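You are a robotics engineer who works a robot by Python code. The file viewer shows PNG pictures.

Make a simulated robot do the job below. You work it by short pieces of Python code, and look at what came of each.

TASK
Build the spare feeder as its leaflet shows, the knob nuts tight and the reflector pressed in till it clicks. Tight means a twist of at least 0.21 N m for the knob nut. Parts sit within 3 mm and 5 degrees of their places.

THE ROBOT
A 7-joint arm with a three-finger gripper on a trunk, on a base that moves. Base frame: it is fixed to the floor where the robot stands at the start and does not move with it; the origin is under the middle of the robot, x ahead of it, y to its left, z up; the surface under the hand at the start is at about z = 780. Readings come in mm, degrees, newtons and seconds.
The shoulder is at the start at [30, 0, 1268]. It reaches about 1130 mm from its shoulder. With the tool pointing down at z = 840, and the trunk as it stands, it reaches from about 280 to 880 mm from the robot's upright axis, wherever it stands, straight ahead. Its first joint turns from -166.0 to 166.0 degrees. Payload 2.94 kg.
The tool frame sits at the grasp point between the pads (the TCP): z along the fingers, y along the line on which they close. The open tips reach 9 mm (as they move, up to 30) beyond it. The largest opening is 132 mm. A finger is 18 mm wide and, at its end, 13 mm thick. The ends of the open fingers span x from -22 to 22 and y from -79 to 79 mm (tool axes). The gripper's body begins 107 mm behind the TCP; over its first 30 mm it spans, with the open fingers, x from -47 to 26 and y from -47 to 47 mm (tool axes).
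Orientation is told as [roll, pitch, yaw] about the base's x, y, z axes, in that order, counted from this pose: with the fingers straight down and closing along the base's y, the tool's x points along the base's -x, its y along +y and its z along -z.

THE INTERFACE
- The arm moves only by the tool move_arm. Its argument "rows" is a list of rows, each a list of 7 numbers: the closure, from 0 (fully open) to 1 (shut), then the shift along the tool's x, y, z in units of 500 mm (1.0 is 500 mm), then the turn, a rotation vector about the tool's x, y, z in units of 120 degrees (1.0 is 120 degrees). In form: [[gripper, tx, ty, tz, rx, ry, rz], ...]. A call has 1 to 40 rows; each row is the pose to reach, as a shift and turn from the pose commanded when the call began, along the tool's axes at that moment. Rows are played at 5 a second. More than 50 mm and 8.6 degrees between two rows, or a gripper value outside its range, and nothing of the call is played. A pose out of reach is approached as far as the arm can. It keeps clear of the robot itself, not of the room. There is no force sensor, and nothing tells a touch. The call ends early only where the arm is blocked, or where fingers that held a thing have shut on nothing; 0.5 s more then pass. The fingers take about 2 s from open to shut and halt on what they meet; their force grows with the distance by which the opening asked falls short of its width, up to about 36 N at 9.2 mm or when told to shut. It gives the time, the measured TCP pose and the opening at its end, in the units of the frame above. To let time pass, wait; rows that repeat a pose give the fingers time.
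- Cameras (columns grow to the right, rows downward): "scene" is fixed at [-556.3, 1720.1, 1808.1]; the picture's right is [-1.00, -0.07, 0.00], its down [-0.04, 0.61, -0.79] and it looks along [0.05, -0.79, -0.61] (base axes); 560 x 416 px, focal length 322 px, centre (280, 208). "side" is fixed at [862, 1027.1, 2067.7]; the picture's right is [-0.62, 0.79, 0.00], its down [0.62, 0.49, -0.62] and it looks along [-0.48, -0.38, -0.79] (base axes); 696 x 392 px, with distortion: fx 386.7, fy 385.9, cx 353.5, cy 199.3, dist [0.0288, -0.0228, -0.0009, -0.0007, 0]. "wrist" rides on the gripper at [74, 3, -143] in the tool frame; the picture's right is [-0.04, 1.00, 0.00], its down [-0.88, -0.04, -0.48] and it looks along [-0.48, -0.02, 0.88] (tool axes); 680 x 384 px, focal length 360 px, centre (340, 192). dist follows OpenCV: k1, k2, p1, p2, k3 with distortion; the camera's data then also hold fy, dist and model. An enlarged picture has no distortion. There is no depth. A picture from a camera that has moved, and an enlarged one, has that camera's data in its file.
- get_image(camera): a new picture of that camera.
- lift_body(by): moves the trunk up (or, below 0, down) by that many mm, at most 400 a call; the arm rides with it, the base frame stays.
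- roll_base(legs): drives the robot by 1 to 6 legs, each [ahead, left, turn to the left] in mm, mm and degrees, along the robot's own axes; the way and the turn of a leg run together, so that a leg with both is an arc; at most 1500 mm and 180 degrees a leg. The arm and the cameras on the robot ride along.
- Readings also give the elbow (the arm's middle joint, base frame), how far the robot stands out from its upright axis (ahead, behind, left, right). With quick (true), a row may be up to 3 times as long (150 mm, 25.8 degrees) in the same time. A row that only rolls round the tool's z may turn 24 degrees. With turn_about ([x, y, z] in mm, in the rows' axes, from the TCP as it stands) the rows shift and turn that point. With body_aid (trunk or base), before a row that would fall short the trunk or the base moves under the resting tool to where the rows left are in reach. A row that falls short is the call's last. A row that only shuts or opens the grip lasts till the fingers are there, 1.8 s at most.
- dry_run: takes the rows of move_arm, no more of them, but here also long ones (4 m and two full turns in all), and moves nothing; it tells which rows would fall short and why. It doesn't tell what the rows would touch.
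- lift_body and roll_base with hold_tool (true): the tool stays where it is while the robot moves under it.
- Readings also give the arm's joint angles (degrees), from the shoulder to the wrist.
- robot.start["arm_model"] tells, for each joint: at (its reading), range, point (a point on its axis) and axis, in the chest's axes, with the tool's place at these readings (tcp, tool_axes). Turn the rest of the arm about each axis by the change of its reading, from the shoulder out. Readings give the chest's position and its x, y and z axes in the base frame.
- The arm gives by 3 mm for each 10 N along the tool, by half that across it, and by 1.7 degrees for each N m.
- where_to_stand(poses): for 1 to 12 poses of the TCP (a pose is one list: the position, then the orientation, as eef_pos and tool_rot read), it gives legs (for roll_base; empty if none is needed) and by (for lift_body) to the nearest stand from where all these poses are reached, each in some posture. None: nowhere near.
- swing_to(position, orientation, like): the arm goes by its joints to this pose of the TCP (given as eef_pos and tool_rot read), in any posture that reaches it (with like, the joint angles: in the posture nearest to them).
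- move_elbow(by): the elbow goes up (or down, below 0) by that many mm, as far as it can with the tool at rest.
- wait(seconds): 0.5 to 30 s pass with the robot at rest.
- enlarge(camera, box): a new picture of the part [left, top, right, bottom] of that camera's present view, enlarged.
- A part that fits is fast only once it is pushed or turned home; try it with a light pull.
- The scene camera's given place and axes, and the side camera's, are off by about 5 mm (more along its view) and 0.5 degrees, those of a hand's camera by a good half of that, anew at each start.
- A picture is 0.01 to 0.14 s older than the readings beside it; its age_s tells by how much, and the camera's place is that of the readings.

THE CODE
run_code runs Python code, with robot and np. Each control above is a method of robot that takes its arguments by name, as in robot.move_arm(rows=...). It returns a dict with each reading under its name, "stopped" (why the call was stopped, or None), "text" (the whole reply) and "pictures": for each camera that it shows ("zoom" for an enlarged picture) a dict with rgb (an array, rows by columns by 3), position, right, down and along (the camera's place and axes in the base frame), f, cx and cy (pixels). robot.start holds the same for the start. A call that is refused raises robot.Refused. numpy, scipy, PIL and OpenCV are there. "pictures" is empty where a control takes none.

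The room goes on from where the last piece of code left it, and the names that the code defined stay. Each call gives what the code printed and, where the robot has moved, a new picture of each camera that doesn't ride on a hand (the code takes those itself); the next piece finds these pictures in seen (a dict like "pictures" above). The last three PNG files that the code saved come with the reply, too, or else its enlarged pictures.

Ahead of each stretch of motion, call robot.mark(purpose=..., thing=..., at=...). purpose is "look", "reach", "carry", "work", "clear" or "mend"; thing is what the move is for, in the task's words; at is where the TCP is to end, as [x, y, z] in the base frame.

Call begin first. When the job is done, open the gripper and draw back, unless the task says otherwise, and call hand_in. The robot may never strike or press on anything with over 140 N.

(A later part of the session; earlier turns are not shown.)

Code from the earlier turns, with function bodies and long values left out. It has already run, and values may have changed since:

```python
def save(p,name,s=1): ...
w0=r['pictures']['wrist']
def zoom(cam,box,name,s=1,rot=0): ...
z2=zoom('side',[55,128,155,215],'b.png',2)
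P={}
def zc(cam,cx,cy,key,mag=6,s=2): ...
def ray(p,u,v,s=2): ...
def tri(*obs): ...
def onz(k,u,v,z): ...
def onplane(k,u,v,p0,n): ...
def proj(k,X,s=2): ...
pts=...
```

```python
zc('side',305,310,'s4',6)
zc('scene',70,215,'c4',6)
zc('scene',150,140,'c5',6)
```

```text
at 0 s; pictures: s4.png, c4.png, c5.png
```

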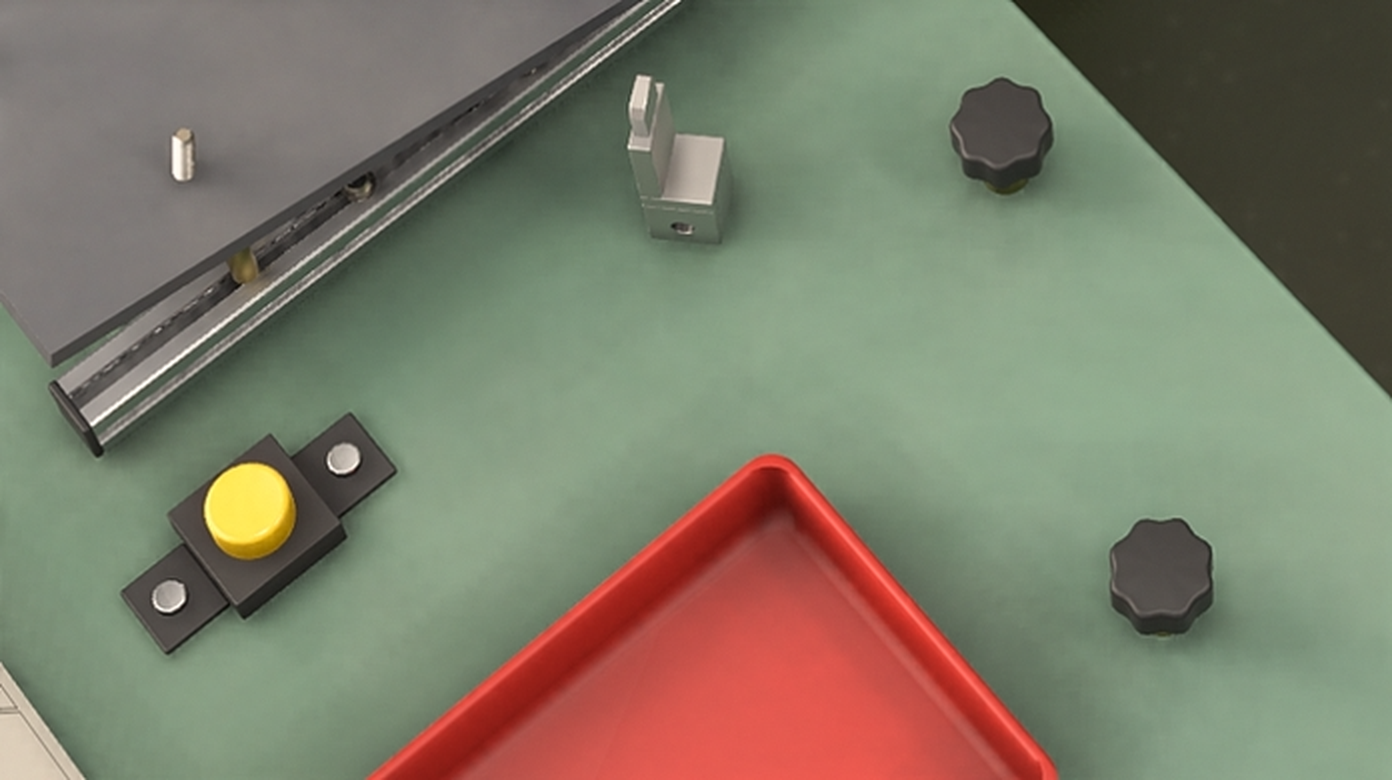

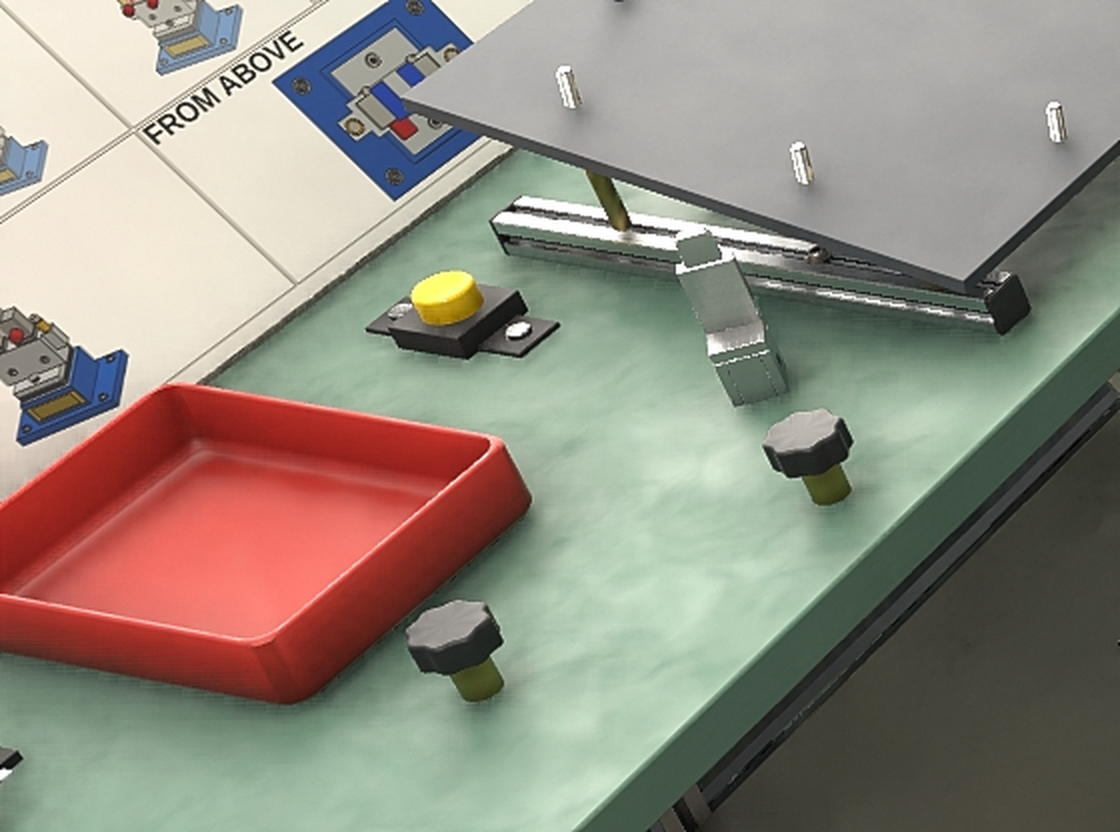

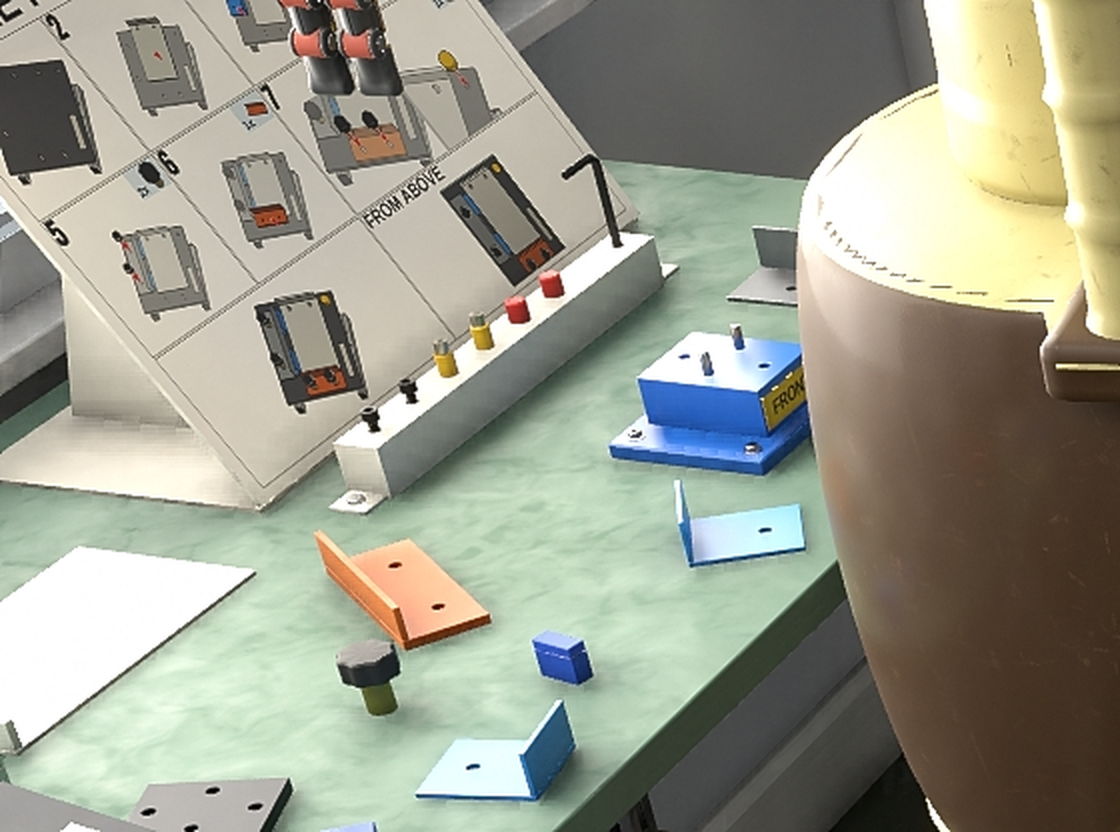

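```python
print({k:v for k,v in robot.start.items() if k not in('pictures','arm_model','text')})
print({k:v for k,v in w0.items() if k!='rgb'})
for c in robot.start['pictures']: print(c,{k:v for k,v in robot.start['pictures'][c].items() if k!='rgb'})
r=robot.get_image(camera='wrist'); print({k:v for k,v in r.items() if k!='pictures'})
np.set_printoptions(precision=4,suppress=True)
print({k:v for k,v in r['pictures']['wrist'].items() if k!='rgb'})
np.set_printoptions(precision=2,suppress=True)
zc('wrist',520,75,'w0a',3)
zc('wrist',130,70,'w0b',3)
zc('wrist',310,100,'w0c',2.2)
```

```text
{'stopped': None, 'clock': 0.0, 'eef_pos': [488.4, -220.8, 1047.2], 'tool_rot': [0.1, 0.1, 0.0], 'width': 132.0, 'joint angles': [25.8, 10.6, 32.1, 100.3, 0.1, 36.8, -25.9], 'elbow': [230.8, -96.4, 1623.8], 'trunk travel left (down, up)': [-332.0, 208.0], 'robot x, y, heading': [-0.9, 1.7, 0.2], 'stands out': [555.0, 270.0, 271.0, 309.0], 'chest position': [4.9, -0.4, 1266.3], 'chest axes': [[1.0, 0.0, -0.004], [0.0, 1.0, 0.0007], [0.004, -0.0007, 1.0]]}
{'position': array([ 415.7, -216.4, 1191.3]), 'right': array([0.04, 1.  , 0.  ]), 'down': array([ 0.88, -0.04,  0.47]), 'along': array([ 0.47, -0.02, -0.88]), 'f': 360.2, 'cx': 340.0, 'cy': 192.0, 'age_s': 0.039}
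scene {'position': array([-556.3, 1720.1, 1808.1]), 'right': array([-1.  , -0.07,  0.  ]), 'down': array([-0.04,  0.61, -0.79]), 'along': array([ 0.05, -0.79, -0.61]), 'f': 321.8, 'cx': 280.0, 'cy': 208.0, 'age_s': 0.106}
wrist {'position': array([ 415.7, -216.4, 1191.3]), 'right': array([0.04, 1.  , 0.  ]), 'down': array([ 0.88, -0.04,  0.47]), 'along': array([ 0.47, -0.02, -0.88]), 'f': 360.2, 'cx': 340.0, 'cy': 192.0, 'age_s': 0.039}
side {'position': array([ 862. , 1027.1, 2067.7]), 'right': array([-0.62,  0.79,  0.  ]), 'down': array([ 0.62,  0.49, -0.62]), 'along': array([-0.48, -0.38, -0.79]), 'f': 386.7, 'cx': 353.5, 'cy': 199.3, 'fy': 385.9, 'dist': array([ 0.03, -0.02, -0.  , -0.  ,  0.  ]), 'model': 'radial', 'age_s': 0.088}
{'stopped': None, 'text': 'taken', 'taken': ''}
{'position': array([ 415.7, -216.4, 1191.3]), 'right': array([0.0432, 0.9991, 0.0003]), 'down': array([ 0.8795, -0.0382,  0.4744]), 'along': array([ 0.474 , -0.0203, -0.8803]), 'f': 360.2, 'cx': 340.0, 'cy': 192.0, 'age_s': 0.039}
at 0 s; pictures: w0a.png, w0b.png, w0c.png
```

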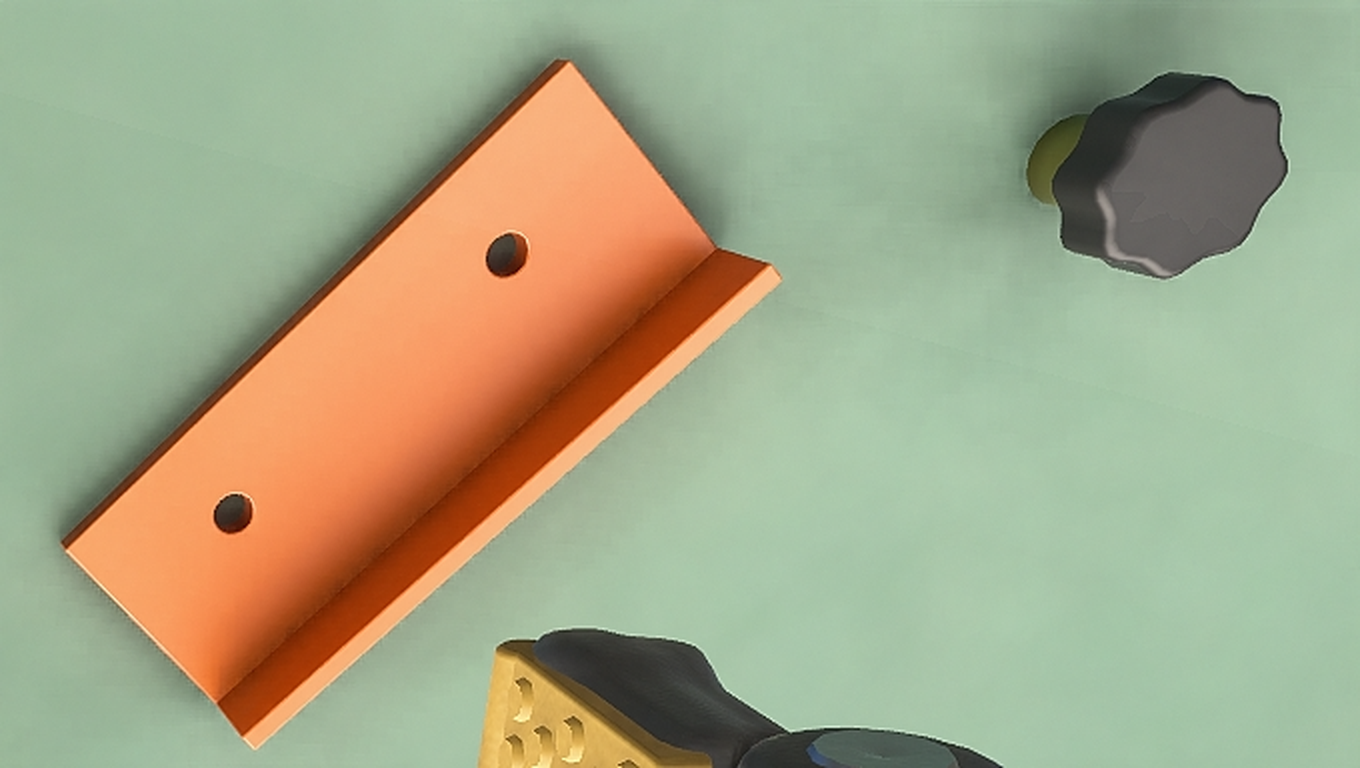

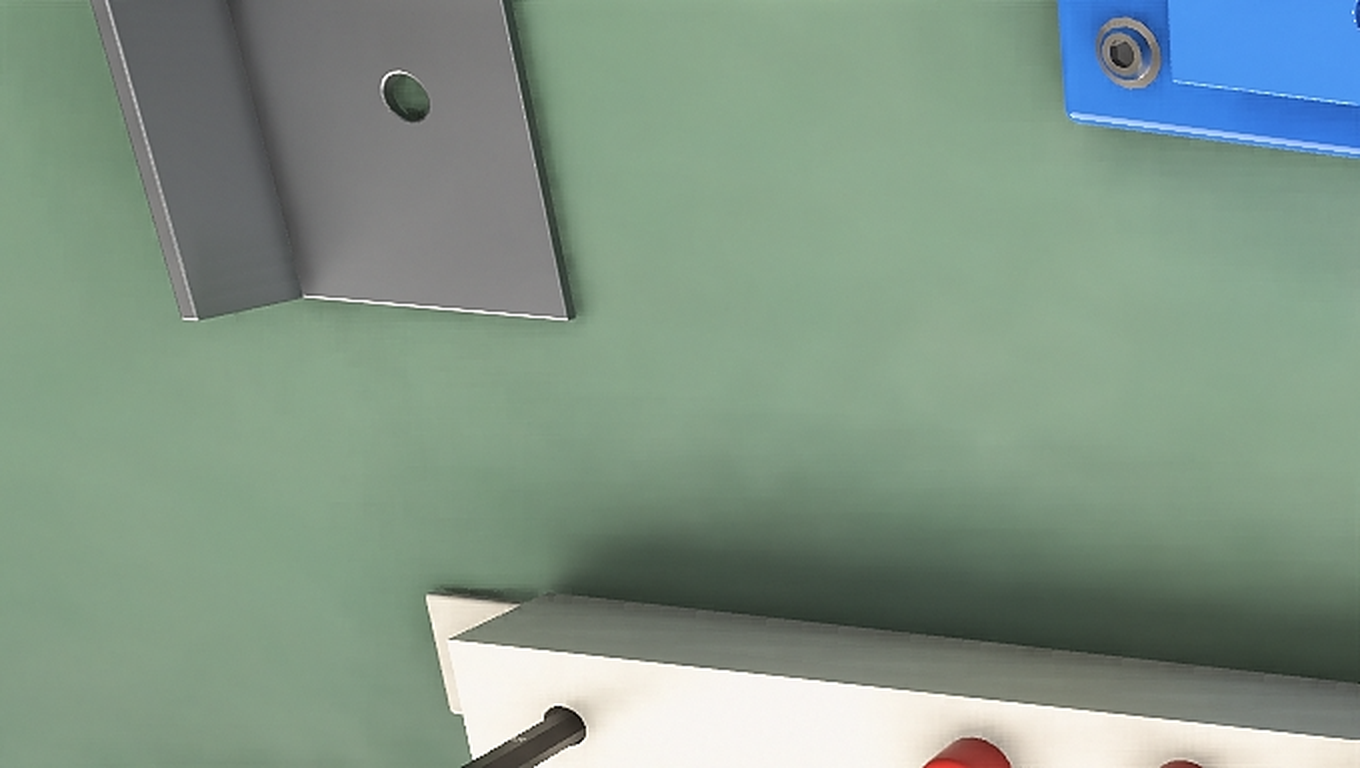

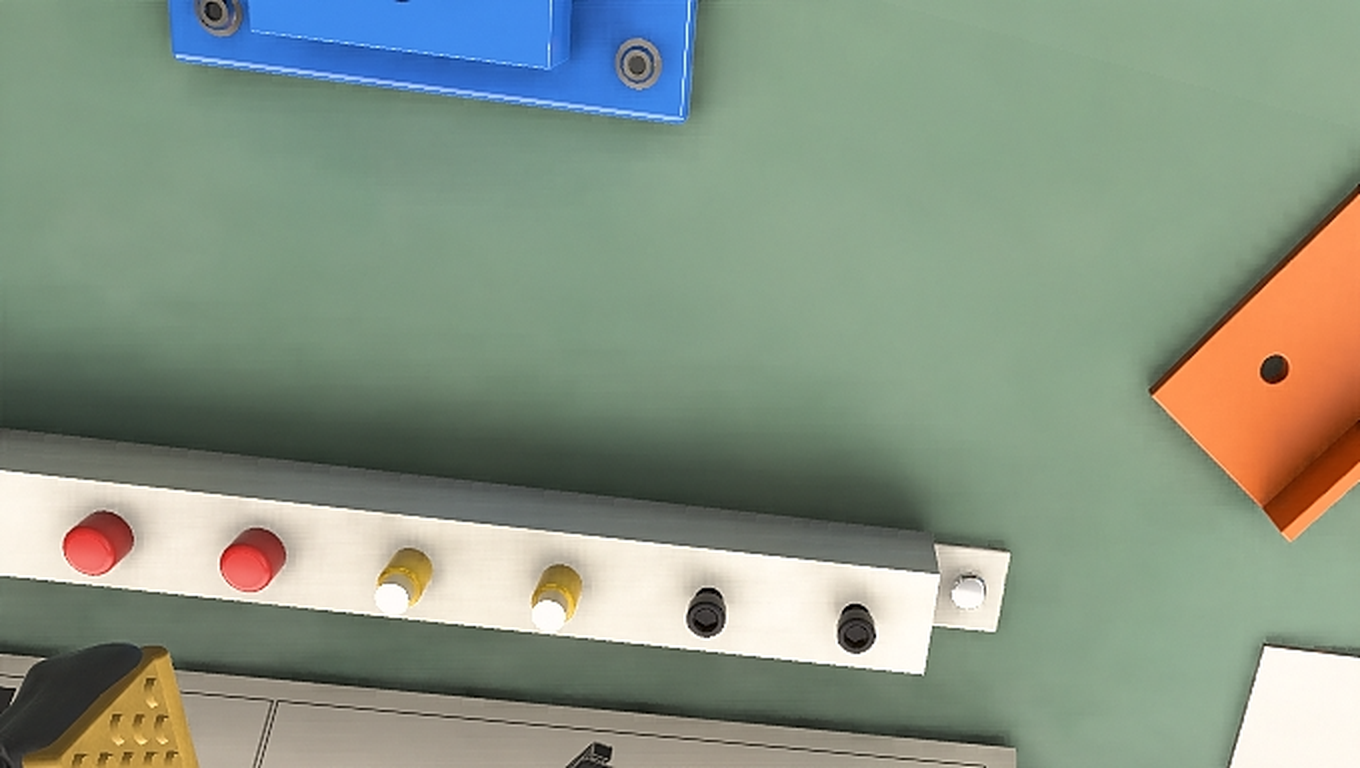

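```python
from scipy.spatial.transform import Rotation as Rot, Slerp
from scipy.optimize import least_squares
R0=np.diag([-1.,1,-1])
def Rrpy(rpy): return Rot.from_euler('xyz',rpy,degrees=True).as_matrix()@R0
def rpyR(R): return Rot.from_matrix(R@R0).as_euler('xyz',degrees=True)
def rv(v): return Rot.from_rotvec(np.radians(v)).as_matrix()
POSES=[(np.array(robot.start['eef_pos']),Rrpy(robot.start['tool_rot']))]
RAW={}
def reg(key,p,cam):
    Rc=np.stack([p['right'],p['down'],p['along']],1); U,_,Vt=np.linalg.svd(Rc)
    RAW[key]=dict(cam=cam,pid=len(POSES)-1,o=np.array(p['position'],float),R=U@Vt,f=p['f'],cx=p['cx'],cy=p['cy'])
for k in P: reg(k,P[k],{'s':'side','c':'scene','w':'wrist'}[k[0]])
CAL={'side':np.zeros(6),'scene':np.zeros(6),'wrist':np.zeros(6)}
DP={}
def toolpose(pid,DP_=None):
    DP_=DP if DP_ is None else DP_
    p,R=POSES[pid]; d=DP_.get(pid,np.zeros(6))
    return p+d[:3], rv(d[3:])@R
def campose(k,CAL_=None,DP_=None):
    CAL_=CAL if CAL_ is None else CAL_; DP_=DP if DP_ is None else DP_
    r=RAW[k]; c=CAL_[r['cam']]
    o=r['o']+r['R']@c[:3]; R=r['R']@rv(c[3:])
    if r['cam']=='wrist' and r['pid'] in DP_:
        d=DP_[r['pid']]; p=POSES[r['pid']][0]; Q=rv(d[3:])
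        o=p+d[:3]+Q@(o-p); R=Q@R
    return o,R
def refresh():
    for k in RAW:
        o,R=campose(k); P[k].update(position=o,right=R[:,0],down=R[:,1],along=R[:,2])
def zc(cam,cx,cy,key,mag=6,s=2):
    W,H={'side':(696,392),'scene':(560,416),'wrist':(680,384)}[cam]
    if mag==1 and cam!='side':
        z=robot.get_image(camera=cam)['pictures'][cam]; save(z,key+'.png',s)
    else:
        w=W/mag;h=H/mag
        l=min(max(cx-w/2,0),W-w); t=min(max(cy-h/2,0),H-h)
        z=zoom(cam,[int(round(l)),int(round(t)),int(round(l+w)),int(round(t+h))],key+'.png',s)
    P[key]=dict(z); reg(key,z,cam); o,R=campose(key); P[key].update(position=o,right=R[:,0],down=R[:,1],along=R[:,2]); return P[key]
OBS={}
def ob(name,*o): 
    L=OBS.setdefault(name,{})
    for k,u,v in o: L[k]=(u,v)
for k,(a,b) in pts.items():
    if k in('cA','cB','cC','cD','hole'): ob(k,('sb',*a),('cb',*b))
ob('or_h1',('w0a',233,512),('s2',341,490),('cp',573,327),('c5',395,565))
ob('or_h2',('w0a',508,253),('s2',520,475),('cp',616,369),('c5',438,606))
ob('or_c1',('w0a',66,546),('s2',274,457),('cp',586,302))
ob('or_c2',('w0a',569,61),('s2',600,431),('cp',668,380))
ob('gr_h1',('w0b',405,96),('s1',492,343),('cp',969,50),('c5',791,288))
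ob('gr_c1',('w0b',570,319),('s1',435,413),('cp',906,62),('c5',727,299))
ob('st1',('w0c',939,574),('s2',62,398),('cp',555,209))
ob('st2',('w0b',450,638),('s1',256,407),('c5',654,235))
ob('wp_c1',('w0c',1266,646),('s3',829,57),('cp',434,334))
ob('wp_c2',('w0',845,469),('s3',511,242),('cp',257,309))
ob('bb_h',('w0',492,17),('s1',743,476),('cp',863,119),('c5',684,356))
ob('b1_h',('s2',656,104),('cp',943,292),('s1',1204,575),('c5',765,530))
ob('b2_h',('s2',1004,553),('cp',652,528),('c5',473,767))
X={}
SIGP=[0.3,0.08]
def ba(verbose=True):
    names=[n for n in OBS if len({(RAW[k]['cam'],RAW[k]['pid'] if (RAW[k]['cam']=='wrist')!=n.startswith('T_') else 0) for k in OBS[n]})>1]
    pids=sorted({RAW[k]['pid'] for n in names for k in OBS[n] if RAW[k]['cam']=='wrist' or n.startswith('T_')})
    keys=sorted({k for n in names for k in OBS[n]})
    for n in names:
        if n not in X:
            if n.startswith('T_'): X[n]=np.zeros(3)
            else: X[n]=tri(*[(k,*uv) for k,uv in OBS[n].items()])[0]
    x0=np.concatenate([CAL['side'],CAL['scene'],CAL['wrist']]+[DP.get(p,np.zeros(6)) for p in pids]+[X[n] for n in names])
    L=[(i,keys.index(k),uv,n.startswith('T_')) for i,n in enumerate(names) for k,uv in OBS[n].items()]
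    I=np.array([l[0] for l in L]);K=np.array([l[1] for l in L]);UV=np.array([l[2] for l in L],float);T=np.array([l[3] for l in L])
    F=np.array([RAW[k]['f'] for k in keys])[K];C=np.array([[RAW[k]['cx'],RAW[k]['cy']] for k in keys])[K]
    SG=np.array([max(1.2,RAW[k]['f']/800) if RAW[k]['cam']=='wrist' else 1.0 for k in keys])[K]
    def un(x):
        return {'side':x[:6],'scene':x[6:12],'wrist':x[12:18]},{p:x[18+6*i:24+6*i] for i,p in enumerate(pids)},x[18+6*len(pids):].reshape(-1,3)
    def res(x,raw=False):
        c,d,pt=un(x)
        cp=[campose(k,c,d) for k in keys]; O=np.array([a for a,b in cp])[K];RR=np.array([b for a,b in cp])[K]
        W=pt[I].copy()
        if T.any():
            tp=[toolpose(RAW[k]['pid'],d) for k in keys]; TO=np.array([a for a,b in tp])[K];TR=np.array([b for a,b in tp])[K]
            W[T]=(TO+np.einsum('nij,nj->ni',TR,W))[T]
        q=np.einsum('nji,nj->ni',RR,W-O)
        e=(q[:,:2]/q[:,2:]*F[:,None]+C)*2-UV
        if raw: return e
        pr=[c['side']/[5,5,10,.5,.5,.5],c['scene']/[5,5,10,.5,.5,.5],c['wrist']/[3,3,4,.3,.3,.3]]+[d[p]/np.repeat(SIGP,3) for p in pids]
        return np.concatenate([(e/SG[:,None]).ravel()]+pr)
    s=least_squares(res,x0,loss='soft_l1',f_scale=2.5)
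    c,d,pt=un(s.x); CAL.update({k:v.copy() for k,v in c.items()}); DP.update({k:v.copy() for k,v in d.items()})
    for n,p_ in zip(names,pt): X[n]=p_.copy()
    refresh(); e=res(s.x,True)
    cov=np.linalg.inv(s.jac.T@s.jac); sd=np.sqrt(np.diag(cov))
    print('rms',np.sqrt((e**2).mean()).round(2)); 
    for i,k in enumerate(CAL): print(k,CAL[k],'sd',sd[6*i:6*i+6])
    for l,ee,sg in zip(L,e,SG):
        if np.abs(ee).max()>2.5*sg: print('  big',names[l[0]],keys[l[1]],ee)
    if verbose:
        for p in pids: print('dp',p,DP[p])
        for i,n in enumerate(names): print(n,X[n],'sd',sd[18+6*len(pids)+3*i:][:3])
ba()
```

```text
rms 0.63
side [-0.27 -1.08  5.66  0.38 -0.27 -0.18] sd [3.94 4.13 6.32 0.2  0.16 0.17]
scene [ 0.73  0.78 -2.6  -0.31 -0.11 -0.19] sd [4.44 4.43 7.93 0.16 0.15 0.21]
wrist [ 0.15  0.73  0.23 -0.02 -0.1   0.27] sd [2.89 2.89 3.7  0.25 0.21 0.18]
dp 0 [ 0.01  0.    0.    0.    0.   -0.02]
cA [383.01 265.94 819.62] sd [3.44 3.39 3.47]
cB [421.31 490.47 818.5 ] sd [3.58 3.67 3.34]
cC [672.49 450.22 873.65] sd [3.7  3.47 3.57]
cD [635.13 223.76 872.56] sd [3.56 3.24 3.6 ]
hole [615.14 248.09 868.54] sd [3.55 3.26 3.56]
or_h1 [ 519.19 -102.62  786.09] sd [3.61 3.35 4.04]
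or_h2 [475.87 -58.34 786.34] sd [3.56 3.34 3.97]
or_c1 [ 524.45 -133.34  785.55] sd [3.64 3.36 4.09]
or_c2 [445.41 -52.32 785.19] sd [3.55 3.34 3.98]
gr_h1 [ 425.75 -479.16  783.1 ] sd [3.87 4.16 4.83]
gr_c1 [ 462.47 -464.6   781.32] sd [3.87 4.1  4.79]
st1 [ 561.19 -190.49  811.4 ] sd [3.66 3.37 4.12]
st2 [ 511.37 -486.7   811.4 ] sd [3.89 4.15 4.73]
wp_c1 [597.61 -97.1  782.53] sd [3.7  3.38 4.08]
wp_c2 [ 708.69 -116.57  782.64] sd [3.85 3.47 4.22]
bb_h [ 421.01 -302.41  819.84] sd [3.64 3.55 4.32]
b1_h [ 331.19 -162.07  783.61] sd [3.57 3.46 4.17]
b2_h [391.68  99.14 783.95] sd [3.49 3.32 3.72]
at 0 s; pictures: none, as the robot has not moved
```

```python
def T(n,*o):
    x,e=tri(*o); print(n,x,e); return x
a=T('lip top outer -x',('s3',1091,411),('cp',188,486))
b=T('lip top outer +x',('s3',757,621),('cb',470,137))
a2=onz('s3',1085,402,a[2]);b2=onz('s3',751,611,a[2]);print(a2,b2,np.linalg.norm(a-b),np.linalg.norm(a-a2))
print('bottom',onz('s3',1109,443,780.5),onz('s3',781,650,780.5))
h1=onz('s3',1007,443,782.6);h2=onz('s3',828,557,782.6);print('holes',h1,h2,np.linalg.norm(h1-h2))
T('b1 wall',('s2',519,126),('cp',854,243));T('b1 wall',('s2',650,154),('cp',857,279))
T('b1 flat',('s2',621,54),('cp',978,267));T('b1 flat',('s2',746,83),('cp',983,310))
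T('b2 wall',('s2',1024,400),('cp',738,464));T('b2 wall',('s2',1131,472),('cp',701,518))
T('b2 flat',('s2',910,552),('cp',635,502));T('b2 flat',('s2',1017,628),('cp',594,557))
T('or wall',('s2',234,527),('cp',497,295),('w0a',249,743));T('or wall',('s2',568,500),('cp',575,372),('w0a',775,269))
print('grey',onz('s1',746,208,783),onz('s1',849,193,783),onz('s1',492,343,783),onz('s1',435,413,783)); g=T('gr wall',('s1',351,302),('w0b',191,319)); print(onz('s1',768,86,g[2]))
T('k1',('s2',708,556),('cp',546,417),('w0a',1197,175))
T('k2',('s3',217,432),('cp',47,267))
T('k3',('s4',1001,124),('c4',806,431))
T('k4',('s4',1162,568),('c4',453,624))
T('refl',('s4',248,503),('c4',446,288))
T('holder',('s4',341,521),('c4',464,337))
for k in ['pin1','pin2','s1','s2','s3','s4']: T(k,('sb',*pts[k][0]),('cb',*pts[k][1]))
T('jaw1 top',('s3',1238,370),('cp',136,457));T('jaw2 top',('s4',641,90),('c4',695,233))
T('leaflet1 top L',('s3',0,0),('cp',0,0)) if 0 else None
zc('side',170,310,'s5',3); zc('scene',50,180,'c6',4); zc('side',110,190,'s6',3);
```

```text
lip top outer -x [632.06  98.66 798.52] [0.3, 0.3]
lip top outer +x [743.84  80.78 800.35] [0.2, 0.2]
[631.32  94.75 798.52] [742.67  74.82 798.52] 113.21077625160753 3.976667896436457
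bottom [632.84 100.05 780.5 ] [743.34  80.26 780.5 ]
holes [653.66  75.85 782.6 ] [714.6   65.66 782.6 ] 61.78504073868887
b1 wall [ 379.84 -170.24  808.38] [0.1, 0.1]
b1 wall [ 359.22 -119.89  811.77] [1.1, 1.1]
b1 flat [ 322.37 -194.1   782.86] [0.3, 0.3]
b1 flat [ 302.55 -145.07  782.56] [0.0, 0.0]
b2 wall [351.04  71.79 807.88] [0.0, 0.0]
b2 wall [349.35 124.44 807.49] [0.0, 0.0]
b2 flat [411.59  72.74 783.25] [0.1, 0.1]
b2 flat [410.41 126.45 783.21] [0.0, 0.0]
or wall [ 557.08 -101.35  805.33] [0.2, 0.5, 0.5]
or wall [477.79 -20.52 805.17] [0.2, 0.2, 0.2]
grey [ 317.3  -464.99  783.  ] [ 286.   -439.63  783.  ] [ 426.08 -479.07  783.  ] [ 462.24 -463.33  783.  ]
gr wall [ 456.23 -510.47  809.69] [0.3, 0.3]
[ 279.73 -486.82  809.69]
k1 [465.19  41.14 812.56] [0.8, 1.0, 0.3]
k2 [ 810.73 -100.61  812.78] [0.5, 0.5]
k3 [439.68 586.99 814.19] [0.1, 0.1]
k4 [513.07 708.76 814.09] [0.3, 0.3]
refl [656.79 492.1  803.36] [0.0, 0.0]
holder [641.89 511.44 791.99] [0.5, 0.5]
pin1 [618.3  298.16 880.2 ] [0.1, 0.1]
pin2 [628.16 359.14 880.46] [0.1, 0.1]
s1 [606.83 433.6  880.7 ] [0.0, 0.0]
s2 [501.72 450.13 857.52] [0.1, 0.1]
s3 [421.95 392.81 842.84] [0.0, 0.0]
s4 [411.72 332.15 842.79] [0.1, 0.1]
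jaw1 top [605.07 163.69 854.8 ] [0.1, 0.1]
jaw2 top [510.79 514.69 857.65] [0.2, 0.2]
at 0 s; pictures: s5.png, c6.png, s6.png
```

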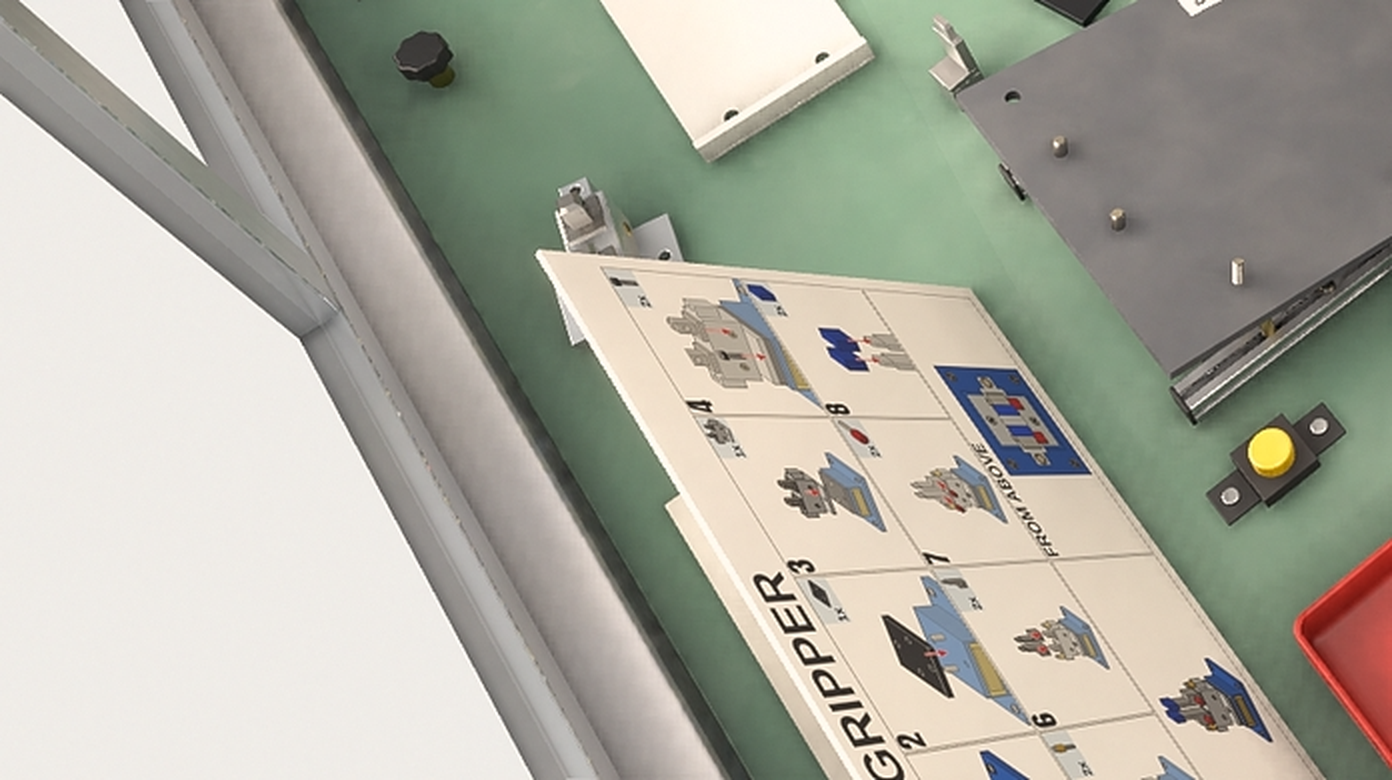

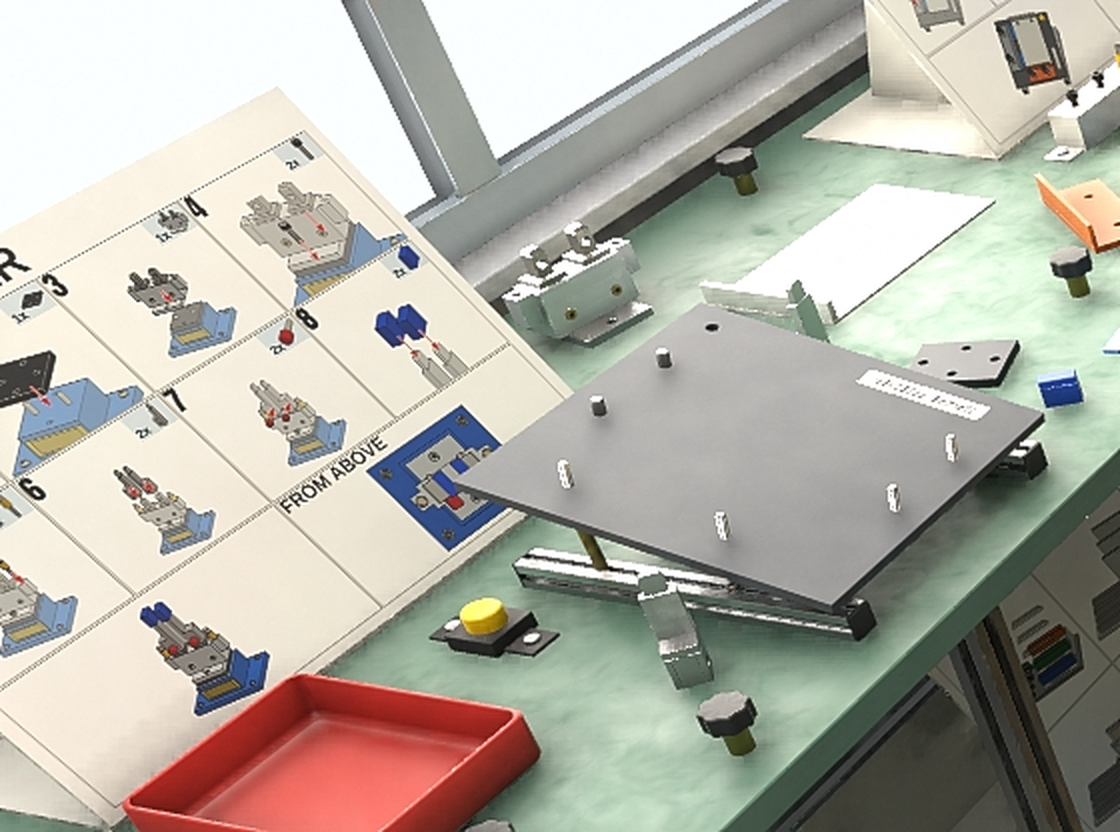

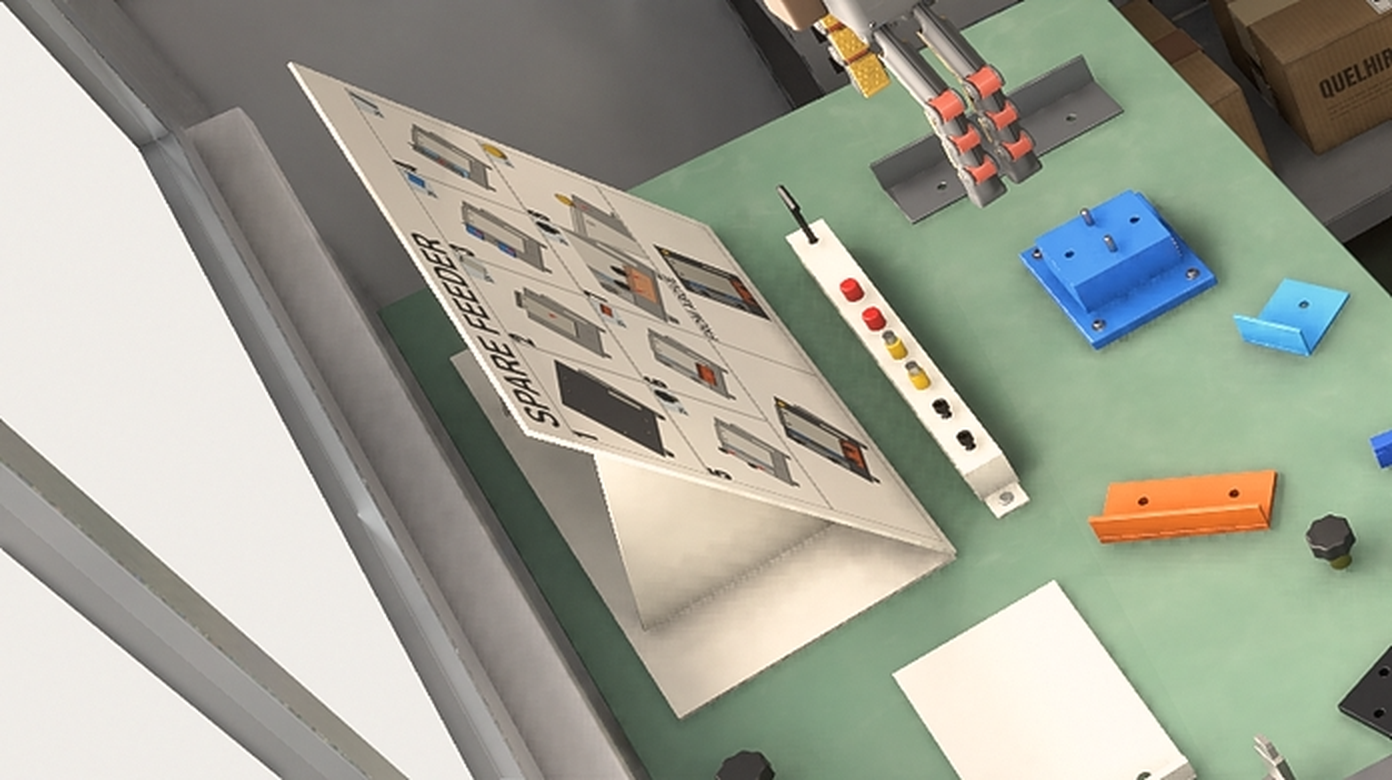

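```python
T('leaf2 top',('s5',538,252),('c6',277,88)); print('leaf2 bottom',onz('s5',972,289,782),onz('s5',1160,552,782))
print('leaf1 bottom',onz('s6',955,553,782))
# deck frame
def deck():
    global DO,DX,DY,DN,RD
    A,B,C,D=[X[k] for k in('cA','cB','cC','cD')]
    DO=(A+B+C+D)/4; DX=(D-A+C-B); DX/=np.linalg.norm(DX); DY=(B-A+C-D); DY-=DX*(DY@DX); DY/=np.linalg.norm(DY); DN=np.cross(DX,DY)
    RD=np.stack([DX,DY,DN],1); print('deck',DO,Rot.from_matrix(RD).as_euler('xyz',degrees=True))
deck()
def tod(x): return (np.asarray(x)-DO)@RD
def frd(x): return DO+RD@np.asarray(x,float)
def Rdeck(y): return RD@rv([0,0,y])@R0
def Ryaw(y): return rv([0,0,y])@R0
for k in ['pin1','pin2','s1','s2','s3','s4','hole']: print(k,tod(tri(('sb',*pts[k][0]),('cb',*pts[k][1]))[0]))
CMD=[np.array(robot.start['eef_pos']),Ryaw(0)]; GR=[0.0]; LOG=[]
def clo(w): return float(np.clip(1-w/132,0,1))
def torows(seq):
    p0,Ra=CMD
    return [[float(g),*map(float,Ra.T@(p-p0)/500),*map(float,Rot.from_matrix(Ra.T@R).as_rotvec(degrees=True)/120)] for p,R,g in seq]
def after(r):
    global LAST
    LAST=r
    p=np.array(r['eef_pos']);R=Rrpy(r['tool_rot']);POSES.append((p,R)); LOG.append((CMD[0].copy(),CMD[1].copy(),p,R,r['width']))
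    print('pid',len(POSES)-1,'t',r['clock'],'pos',p,'rot',r['tool_rot'],'w',r['width'],'| err',p-CMD[0],Rot.from_matrix(R@CMD[1].T).as_rotvec(degrees=True),'j',r['joint angles'],'stopped',r['stopped'])
    if r['stopped'] or 'short' in r['text']: print(r['text'])
def play(seq,**kw):
    for i in range(0,len(seq),40):
        s=seq[i:i+40]; r=robot.move_arm(rows=torows(s),**kw)
        CMD[0]=np.array(s[-1][0],float);CMD[1]=s[-1][1];GR[0]=s[-1][2]; after(r)
        if r['stopped']: raise RuntimeError('stopped')
    return r
def sm(x): x=np.clip(x,0,1); return x*x*(3-2*x)
def plan(way,R1=None,g=None,spin=None,rot=(0,1),gw=(0,.7),rad=60,v=42,w=8.0,acc=14,end=None):
    """rounded polyline from CMD through way; turn spread over the share rot of its length; spin = turn about base z wanted (picks the way round)"""
    p0,Ra=CMD; R1=Ra if R1 is None else R1; g0=GR[0]; g=g0 if g is None else g
    W=[p0]+[np.array(x,float) for x in way]; pts_=[W[0]]
    for i in range(1,len(W)-1):
        a,b,c=W[i-1],W[i],W[i+1]; la,lc=np.linalg.norm(b-a),np.linalg.norm(c-b)
        ra=min(rad,la*(.6 if i==1 else .5)); rc=min(rad,lc*(.6 if i==len(W)-2 else .5))
        s_=b+(a-b)/la*ra; e_=b+(c-b)/lc*rc
        for t in np.linspace(0,1,25): pts_.append((1-t)**2*s_+2*t*(1-t)*b+t*t*e_)
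    pts_.append(W[-1]); pts_=np.array(pts_); d=np.r_[0,np.cumsum(np.linalg.norm(np.diff(pts_,axis=0),axis=1)+1e-9)]
    u=np.linspace(0,1,601); Pp=np.stack([np.interp(u*d[-1],d,pts_[:,i]) for i in range(3)],1)
    za,zb=Ra[:,2],R1[:,2]; ax=np.cross(za,zb); sn=np.linalg.norm(ax); sw=ax/sn*np.degrees(np.arctan2(sn,za@zb)) if sn>1e-9 else np.zeros(3)
    tw=Rot.from_matrix((rv(sw)@Ra).T@R1).as_rotvec(degrees=True)[2]
    if spin is not None: tw+=360*round((-spin-tw)/360)
    x=np.clip((u-rot[0])/(rot[1]-rot[0]),0,1); f=.5*x+.5*sm(x); ang=np.hypot(np.linalg.norm(sw),tw)
    m=np.r_[0,np.cumsum(((np.diff(u)*d[-1]/v)**4+(np.diff(f)*ang/w)**4)**.25+1e-9)]
    M=m[-1]; a0=acc/v; a1=(end or acc)/v; n=1
    while True:
        i=np.arange(n); st=np.minimum(1,np.minimum((i+.7)*a0,(n-i-.3)*a1))
        if st.sum()>=M: break
        n+=1
    uu=np.interp(np.cumsum(st)/st.sum()*M,m,u); seq=[]
    for j,q in enumerate(uu):
        ff=np.interp(q,u,f); gg=g if (j+1)/n>=gw[0] else g0
        seq.append((np.array([np.interp(q,u,Pp[:,i]) for i in range(3)]),rv(sw*ff)@Ra@rv([0,0,tw*ff]),gg))
    return seq
def pose(p,R): return [*map(float,p),*map(float,rpyR(R))]
tests={'lip':pose([688,87,815],Ryaw(-10)),'lipP':pose(frd([115,-13,35]),Rdeck(-90)),'b1':pose([370,-145,820],Ryaw(-67)),'b2':pose([350,98,820],Ryaw(-88)),
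'gr':pose([368,-499,820],Ryaw(-8)),'k2':pose([811,-100,835],Ryaw(0)),'k2up':pose([811,-100,950],Ryaw(0)),'k4':pose([513,709,835],Ryaw(50)),'k4up':pose([513,709,950],Ryaw(50)),'refl':pose([657,492,825],Ryaw(80)),'s1':pose(frd([72,87,70]),Rdeck(0))}
for k,v in tests.items(): print(k,robot.where_to_stand(poses=[v])['text'])
print(robot.where_to_stand(poses=list(tests.values()))['text'])
seq=plan([[660,40,960],[688,87,885]],Ryaw(-10),clo(30),rad=100); print(len(seq)); print(robot.dry_run(rows=torows(seq))['text'])
```

```text
leaf2 top [ 845.88  250.67 1043.54] [0.1, 0.1]
leaf2 bottom [696.19 274.36 782.  ] [731.83 478.34 782.  ]
leaf1 bottom [ 625.83 -169.44  782.  ]
deck [527.98 357.6  846.08] [ -0.05 -11.97  -9.3 ]
pin1 [103.67 -44.07  12.87]
pin2 [103.6   17.7   13.21]
s1 [71.28 87.73 20.35]
s2 [-37.61  87.05  19.73]
s3 [-108.61   17.59   19.72]
s4 [-108.9   -43.92   19.68]
hole [106.11 -93.99   0.35]
lip legs: []
by: 0.0
lipP legs: []
by: 0.0
b1 legs: []
by: 0.0
b2 legs: []
by: 0.0
gr legs: []
by: 0.0
k2 legs: [[75.0, 150.0, 0.0]]
by: -100.0
k2up legs: [[75.0, 150.0, 0.0]]
by: 0.0
k4 legs: [[75.0, 150.0, 0.0]]
by: -100.0
k4up legs: [[75.0, 150.0, 0.0]]
by: 0.0
refl legs: [[75.0, 150.0, 0.0]]
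by: 0.0
s1 legs: []
by: 0.0
legs: [[75.0, 150.0, 0.0]]
by: -100.0
13
every row is in reach
at 0 s; pictures: scene, side
```

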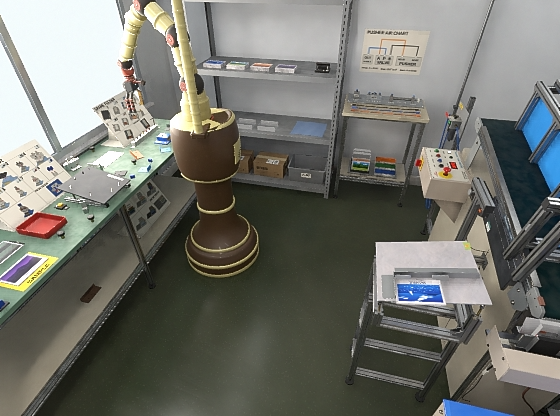

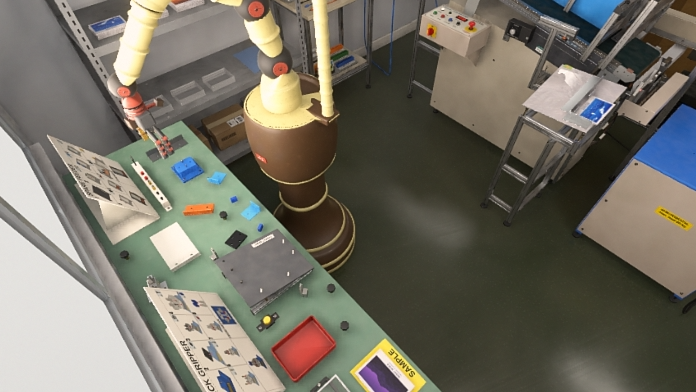

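```python
for k in ['k2','k2up','k4','k4up','refl']:
    v=tests[k]; p=np.array(v[:3]); R=Rrpy(v[3:])
    mid=np.array([600,100,1000.])
    print(k,robot.dry_run(rows=torows([(mid,Ryaw(0),0),(p,R,0)]))['text'])
print(robot.dry_run(rows=torows([(mid,Ryaw(0),0),(np.array([657,492,990.]),Ryaw(80),0)]))['text'])
print('edge',onz('s2',745,0,780),onz('s4',1392,398,780))
```

```text
k2 every row is in reach
k2up every row is in reach
k4 would fall short: row 2 (row 2: the arm is stretched; short by 10.0 mm and 1.0 degrees; the last pose is in reach with the trunk moved by -50.0 mm; with body_aid the robot looks for a place from which the rows are in reach)
k4up every row is in reach
refl every row is in reach
every row is in reach
edge [ 273.44 -181.45  780.  ] [422.94 721.03 780.  ]
at 0 s; pictures: scene, side
```

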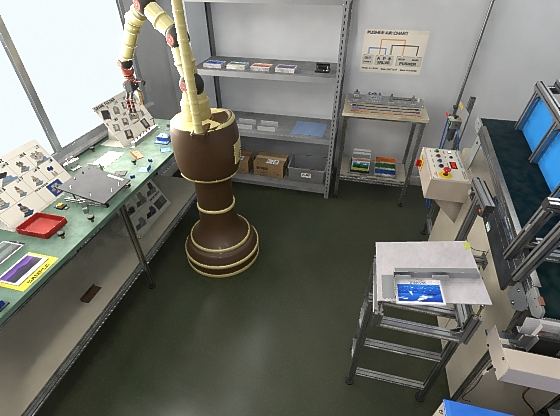

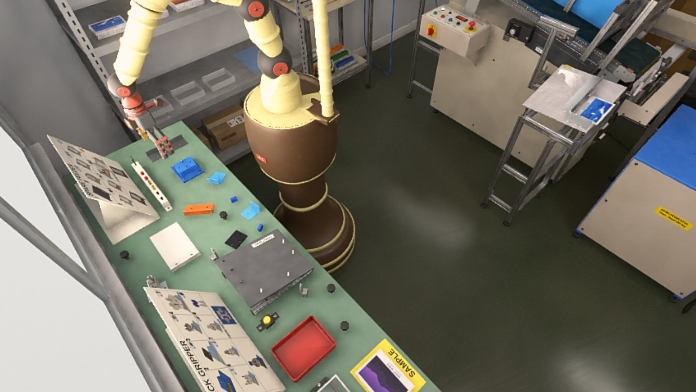

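```python
robot.mark(purpose='reach',thing='white plate of the spare feeder',at=[688,87,815])
r=robot.lift_body(by=-80); CMD[0]=CMD[0]+[0,0,-80]; after(r)
play(plan([[672,60,935],[688,87,875]],Ryaw(-10),clo(30),rad=100))
zc('wrist',340,192,'w2',1)
def look(cam,Xw,key,mag=6,s=2):
    Xw=np.asarray(Xw,float)
    if cam=='wrist':
        p=robot.get_image(camera='wrist')['pictures']['wrist']
    else: p=robot.start['pictures'][cam]
    reg('_',p,cam); o,R=campose('_'); del RAW['_']; q=R.T@(Xw-o)
    return zc(cam,p['cx']+p['f']*q[0]/q[2],p['cy']+p['f']*q[1]/q[2],key,mag,s)
look('side',CMD[0]-[0,0,20],'s2a'); look('scene',CMD[0]-[0,0,0],'c2a');
```

```text
pid 1 t 1.6 pos [ 489.5 -218.8  969.5] rot [0.2, 0.1, 0.0] w 132.0 | err [1.1 2.  2.3] [ 0.2  0.1 -0. ] j [25.8, 10.5, 32.4, 100.0, 0.1, 36.9, -25.9] stopped None
pid 2 t 5.3 pos [688.9  88.4 878.5] rot [0.1, 0.1, -10.0] w 30.2 | err [0.9 1.4 3.5] [ 0.12  0.08 -0.  ] j [-7.5, 36.1, 27.7, 74.4, 0.2, 41.6, 17.4] stopped None
at 5 s; pictures: scene, side, w2.png, s2a.png, c2a.png
```

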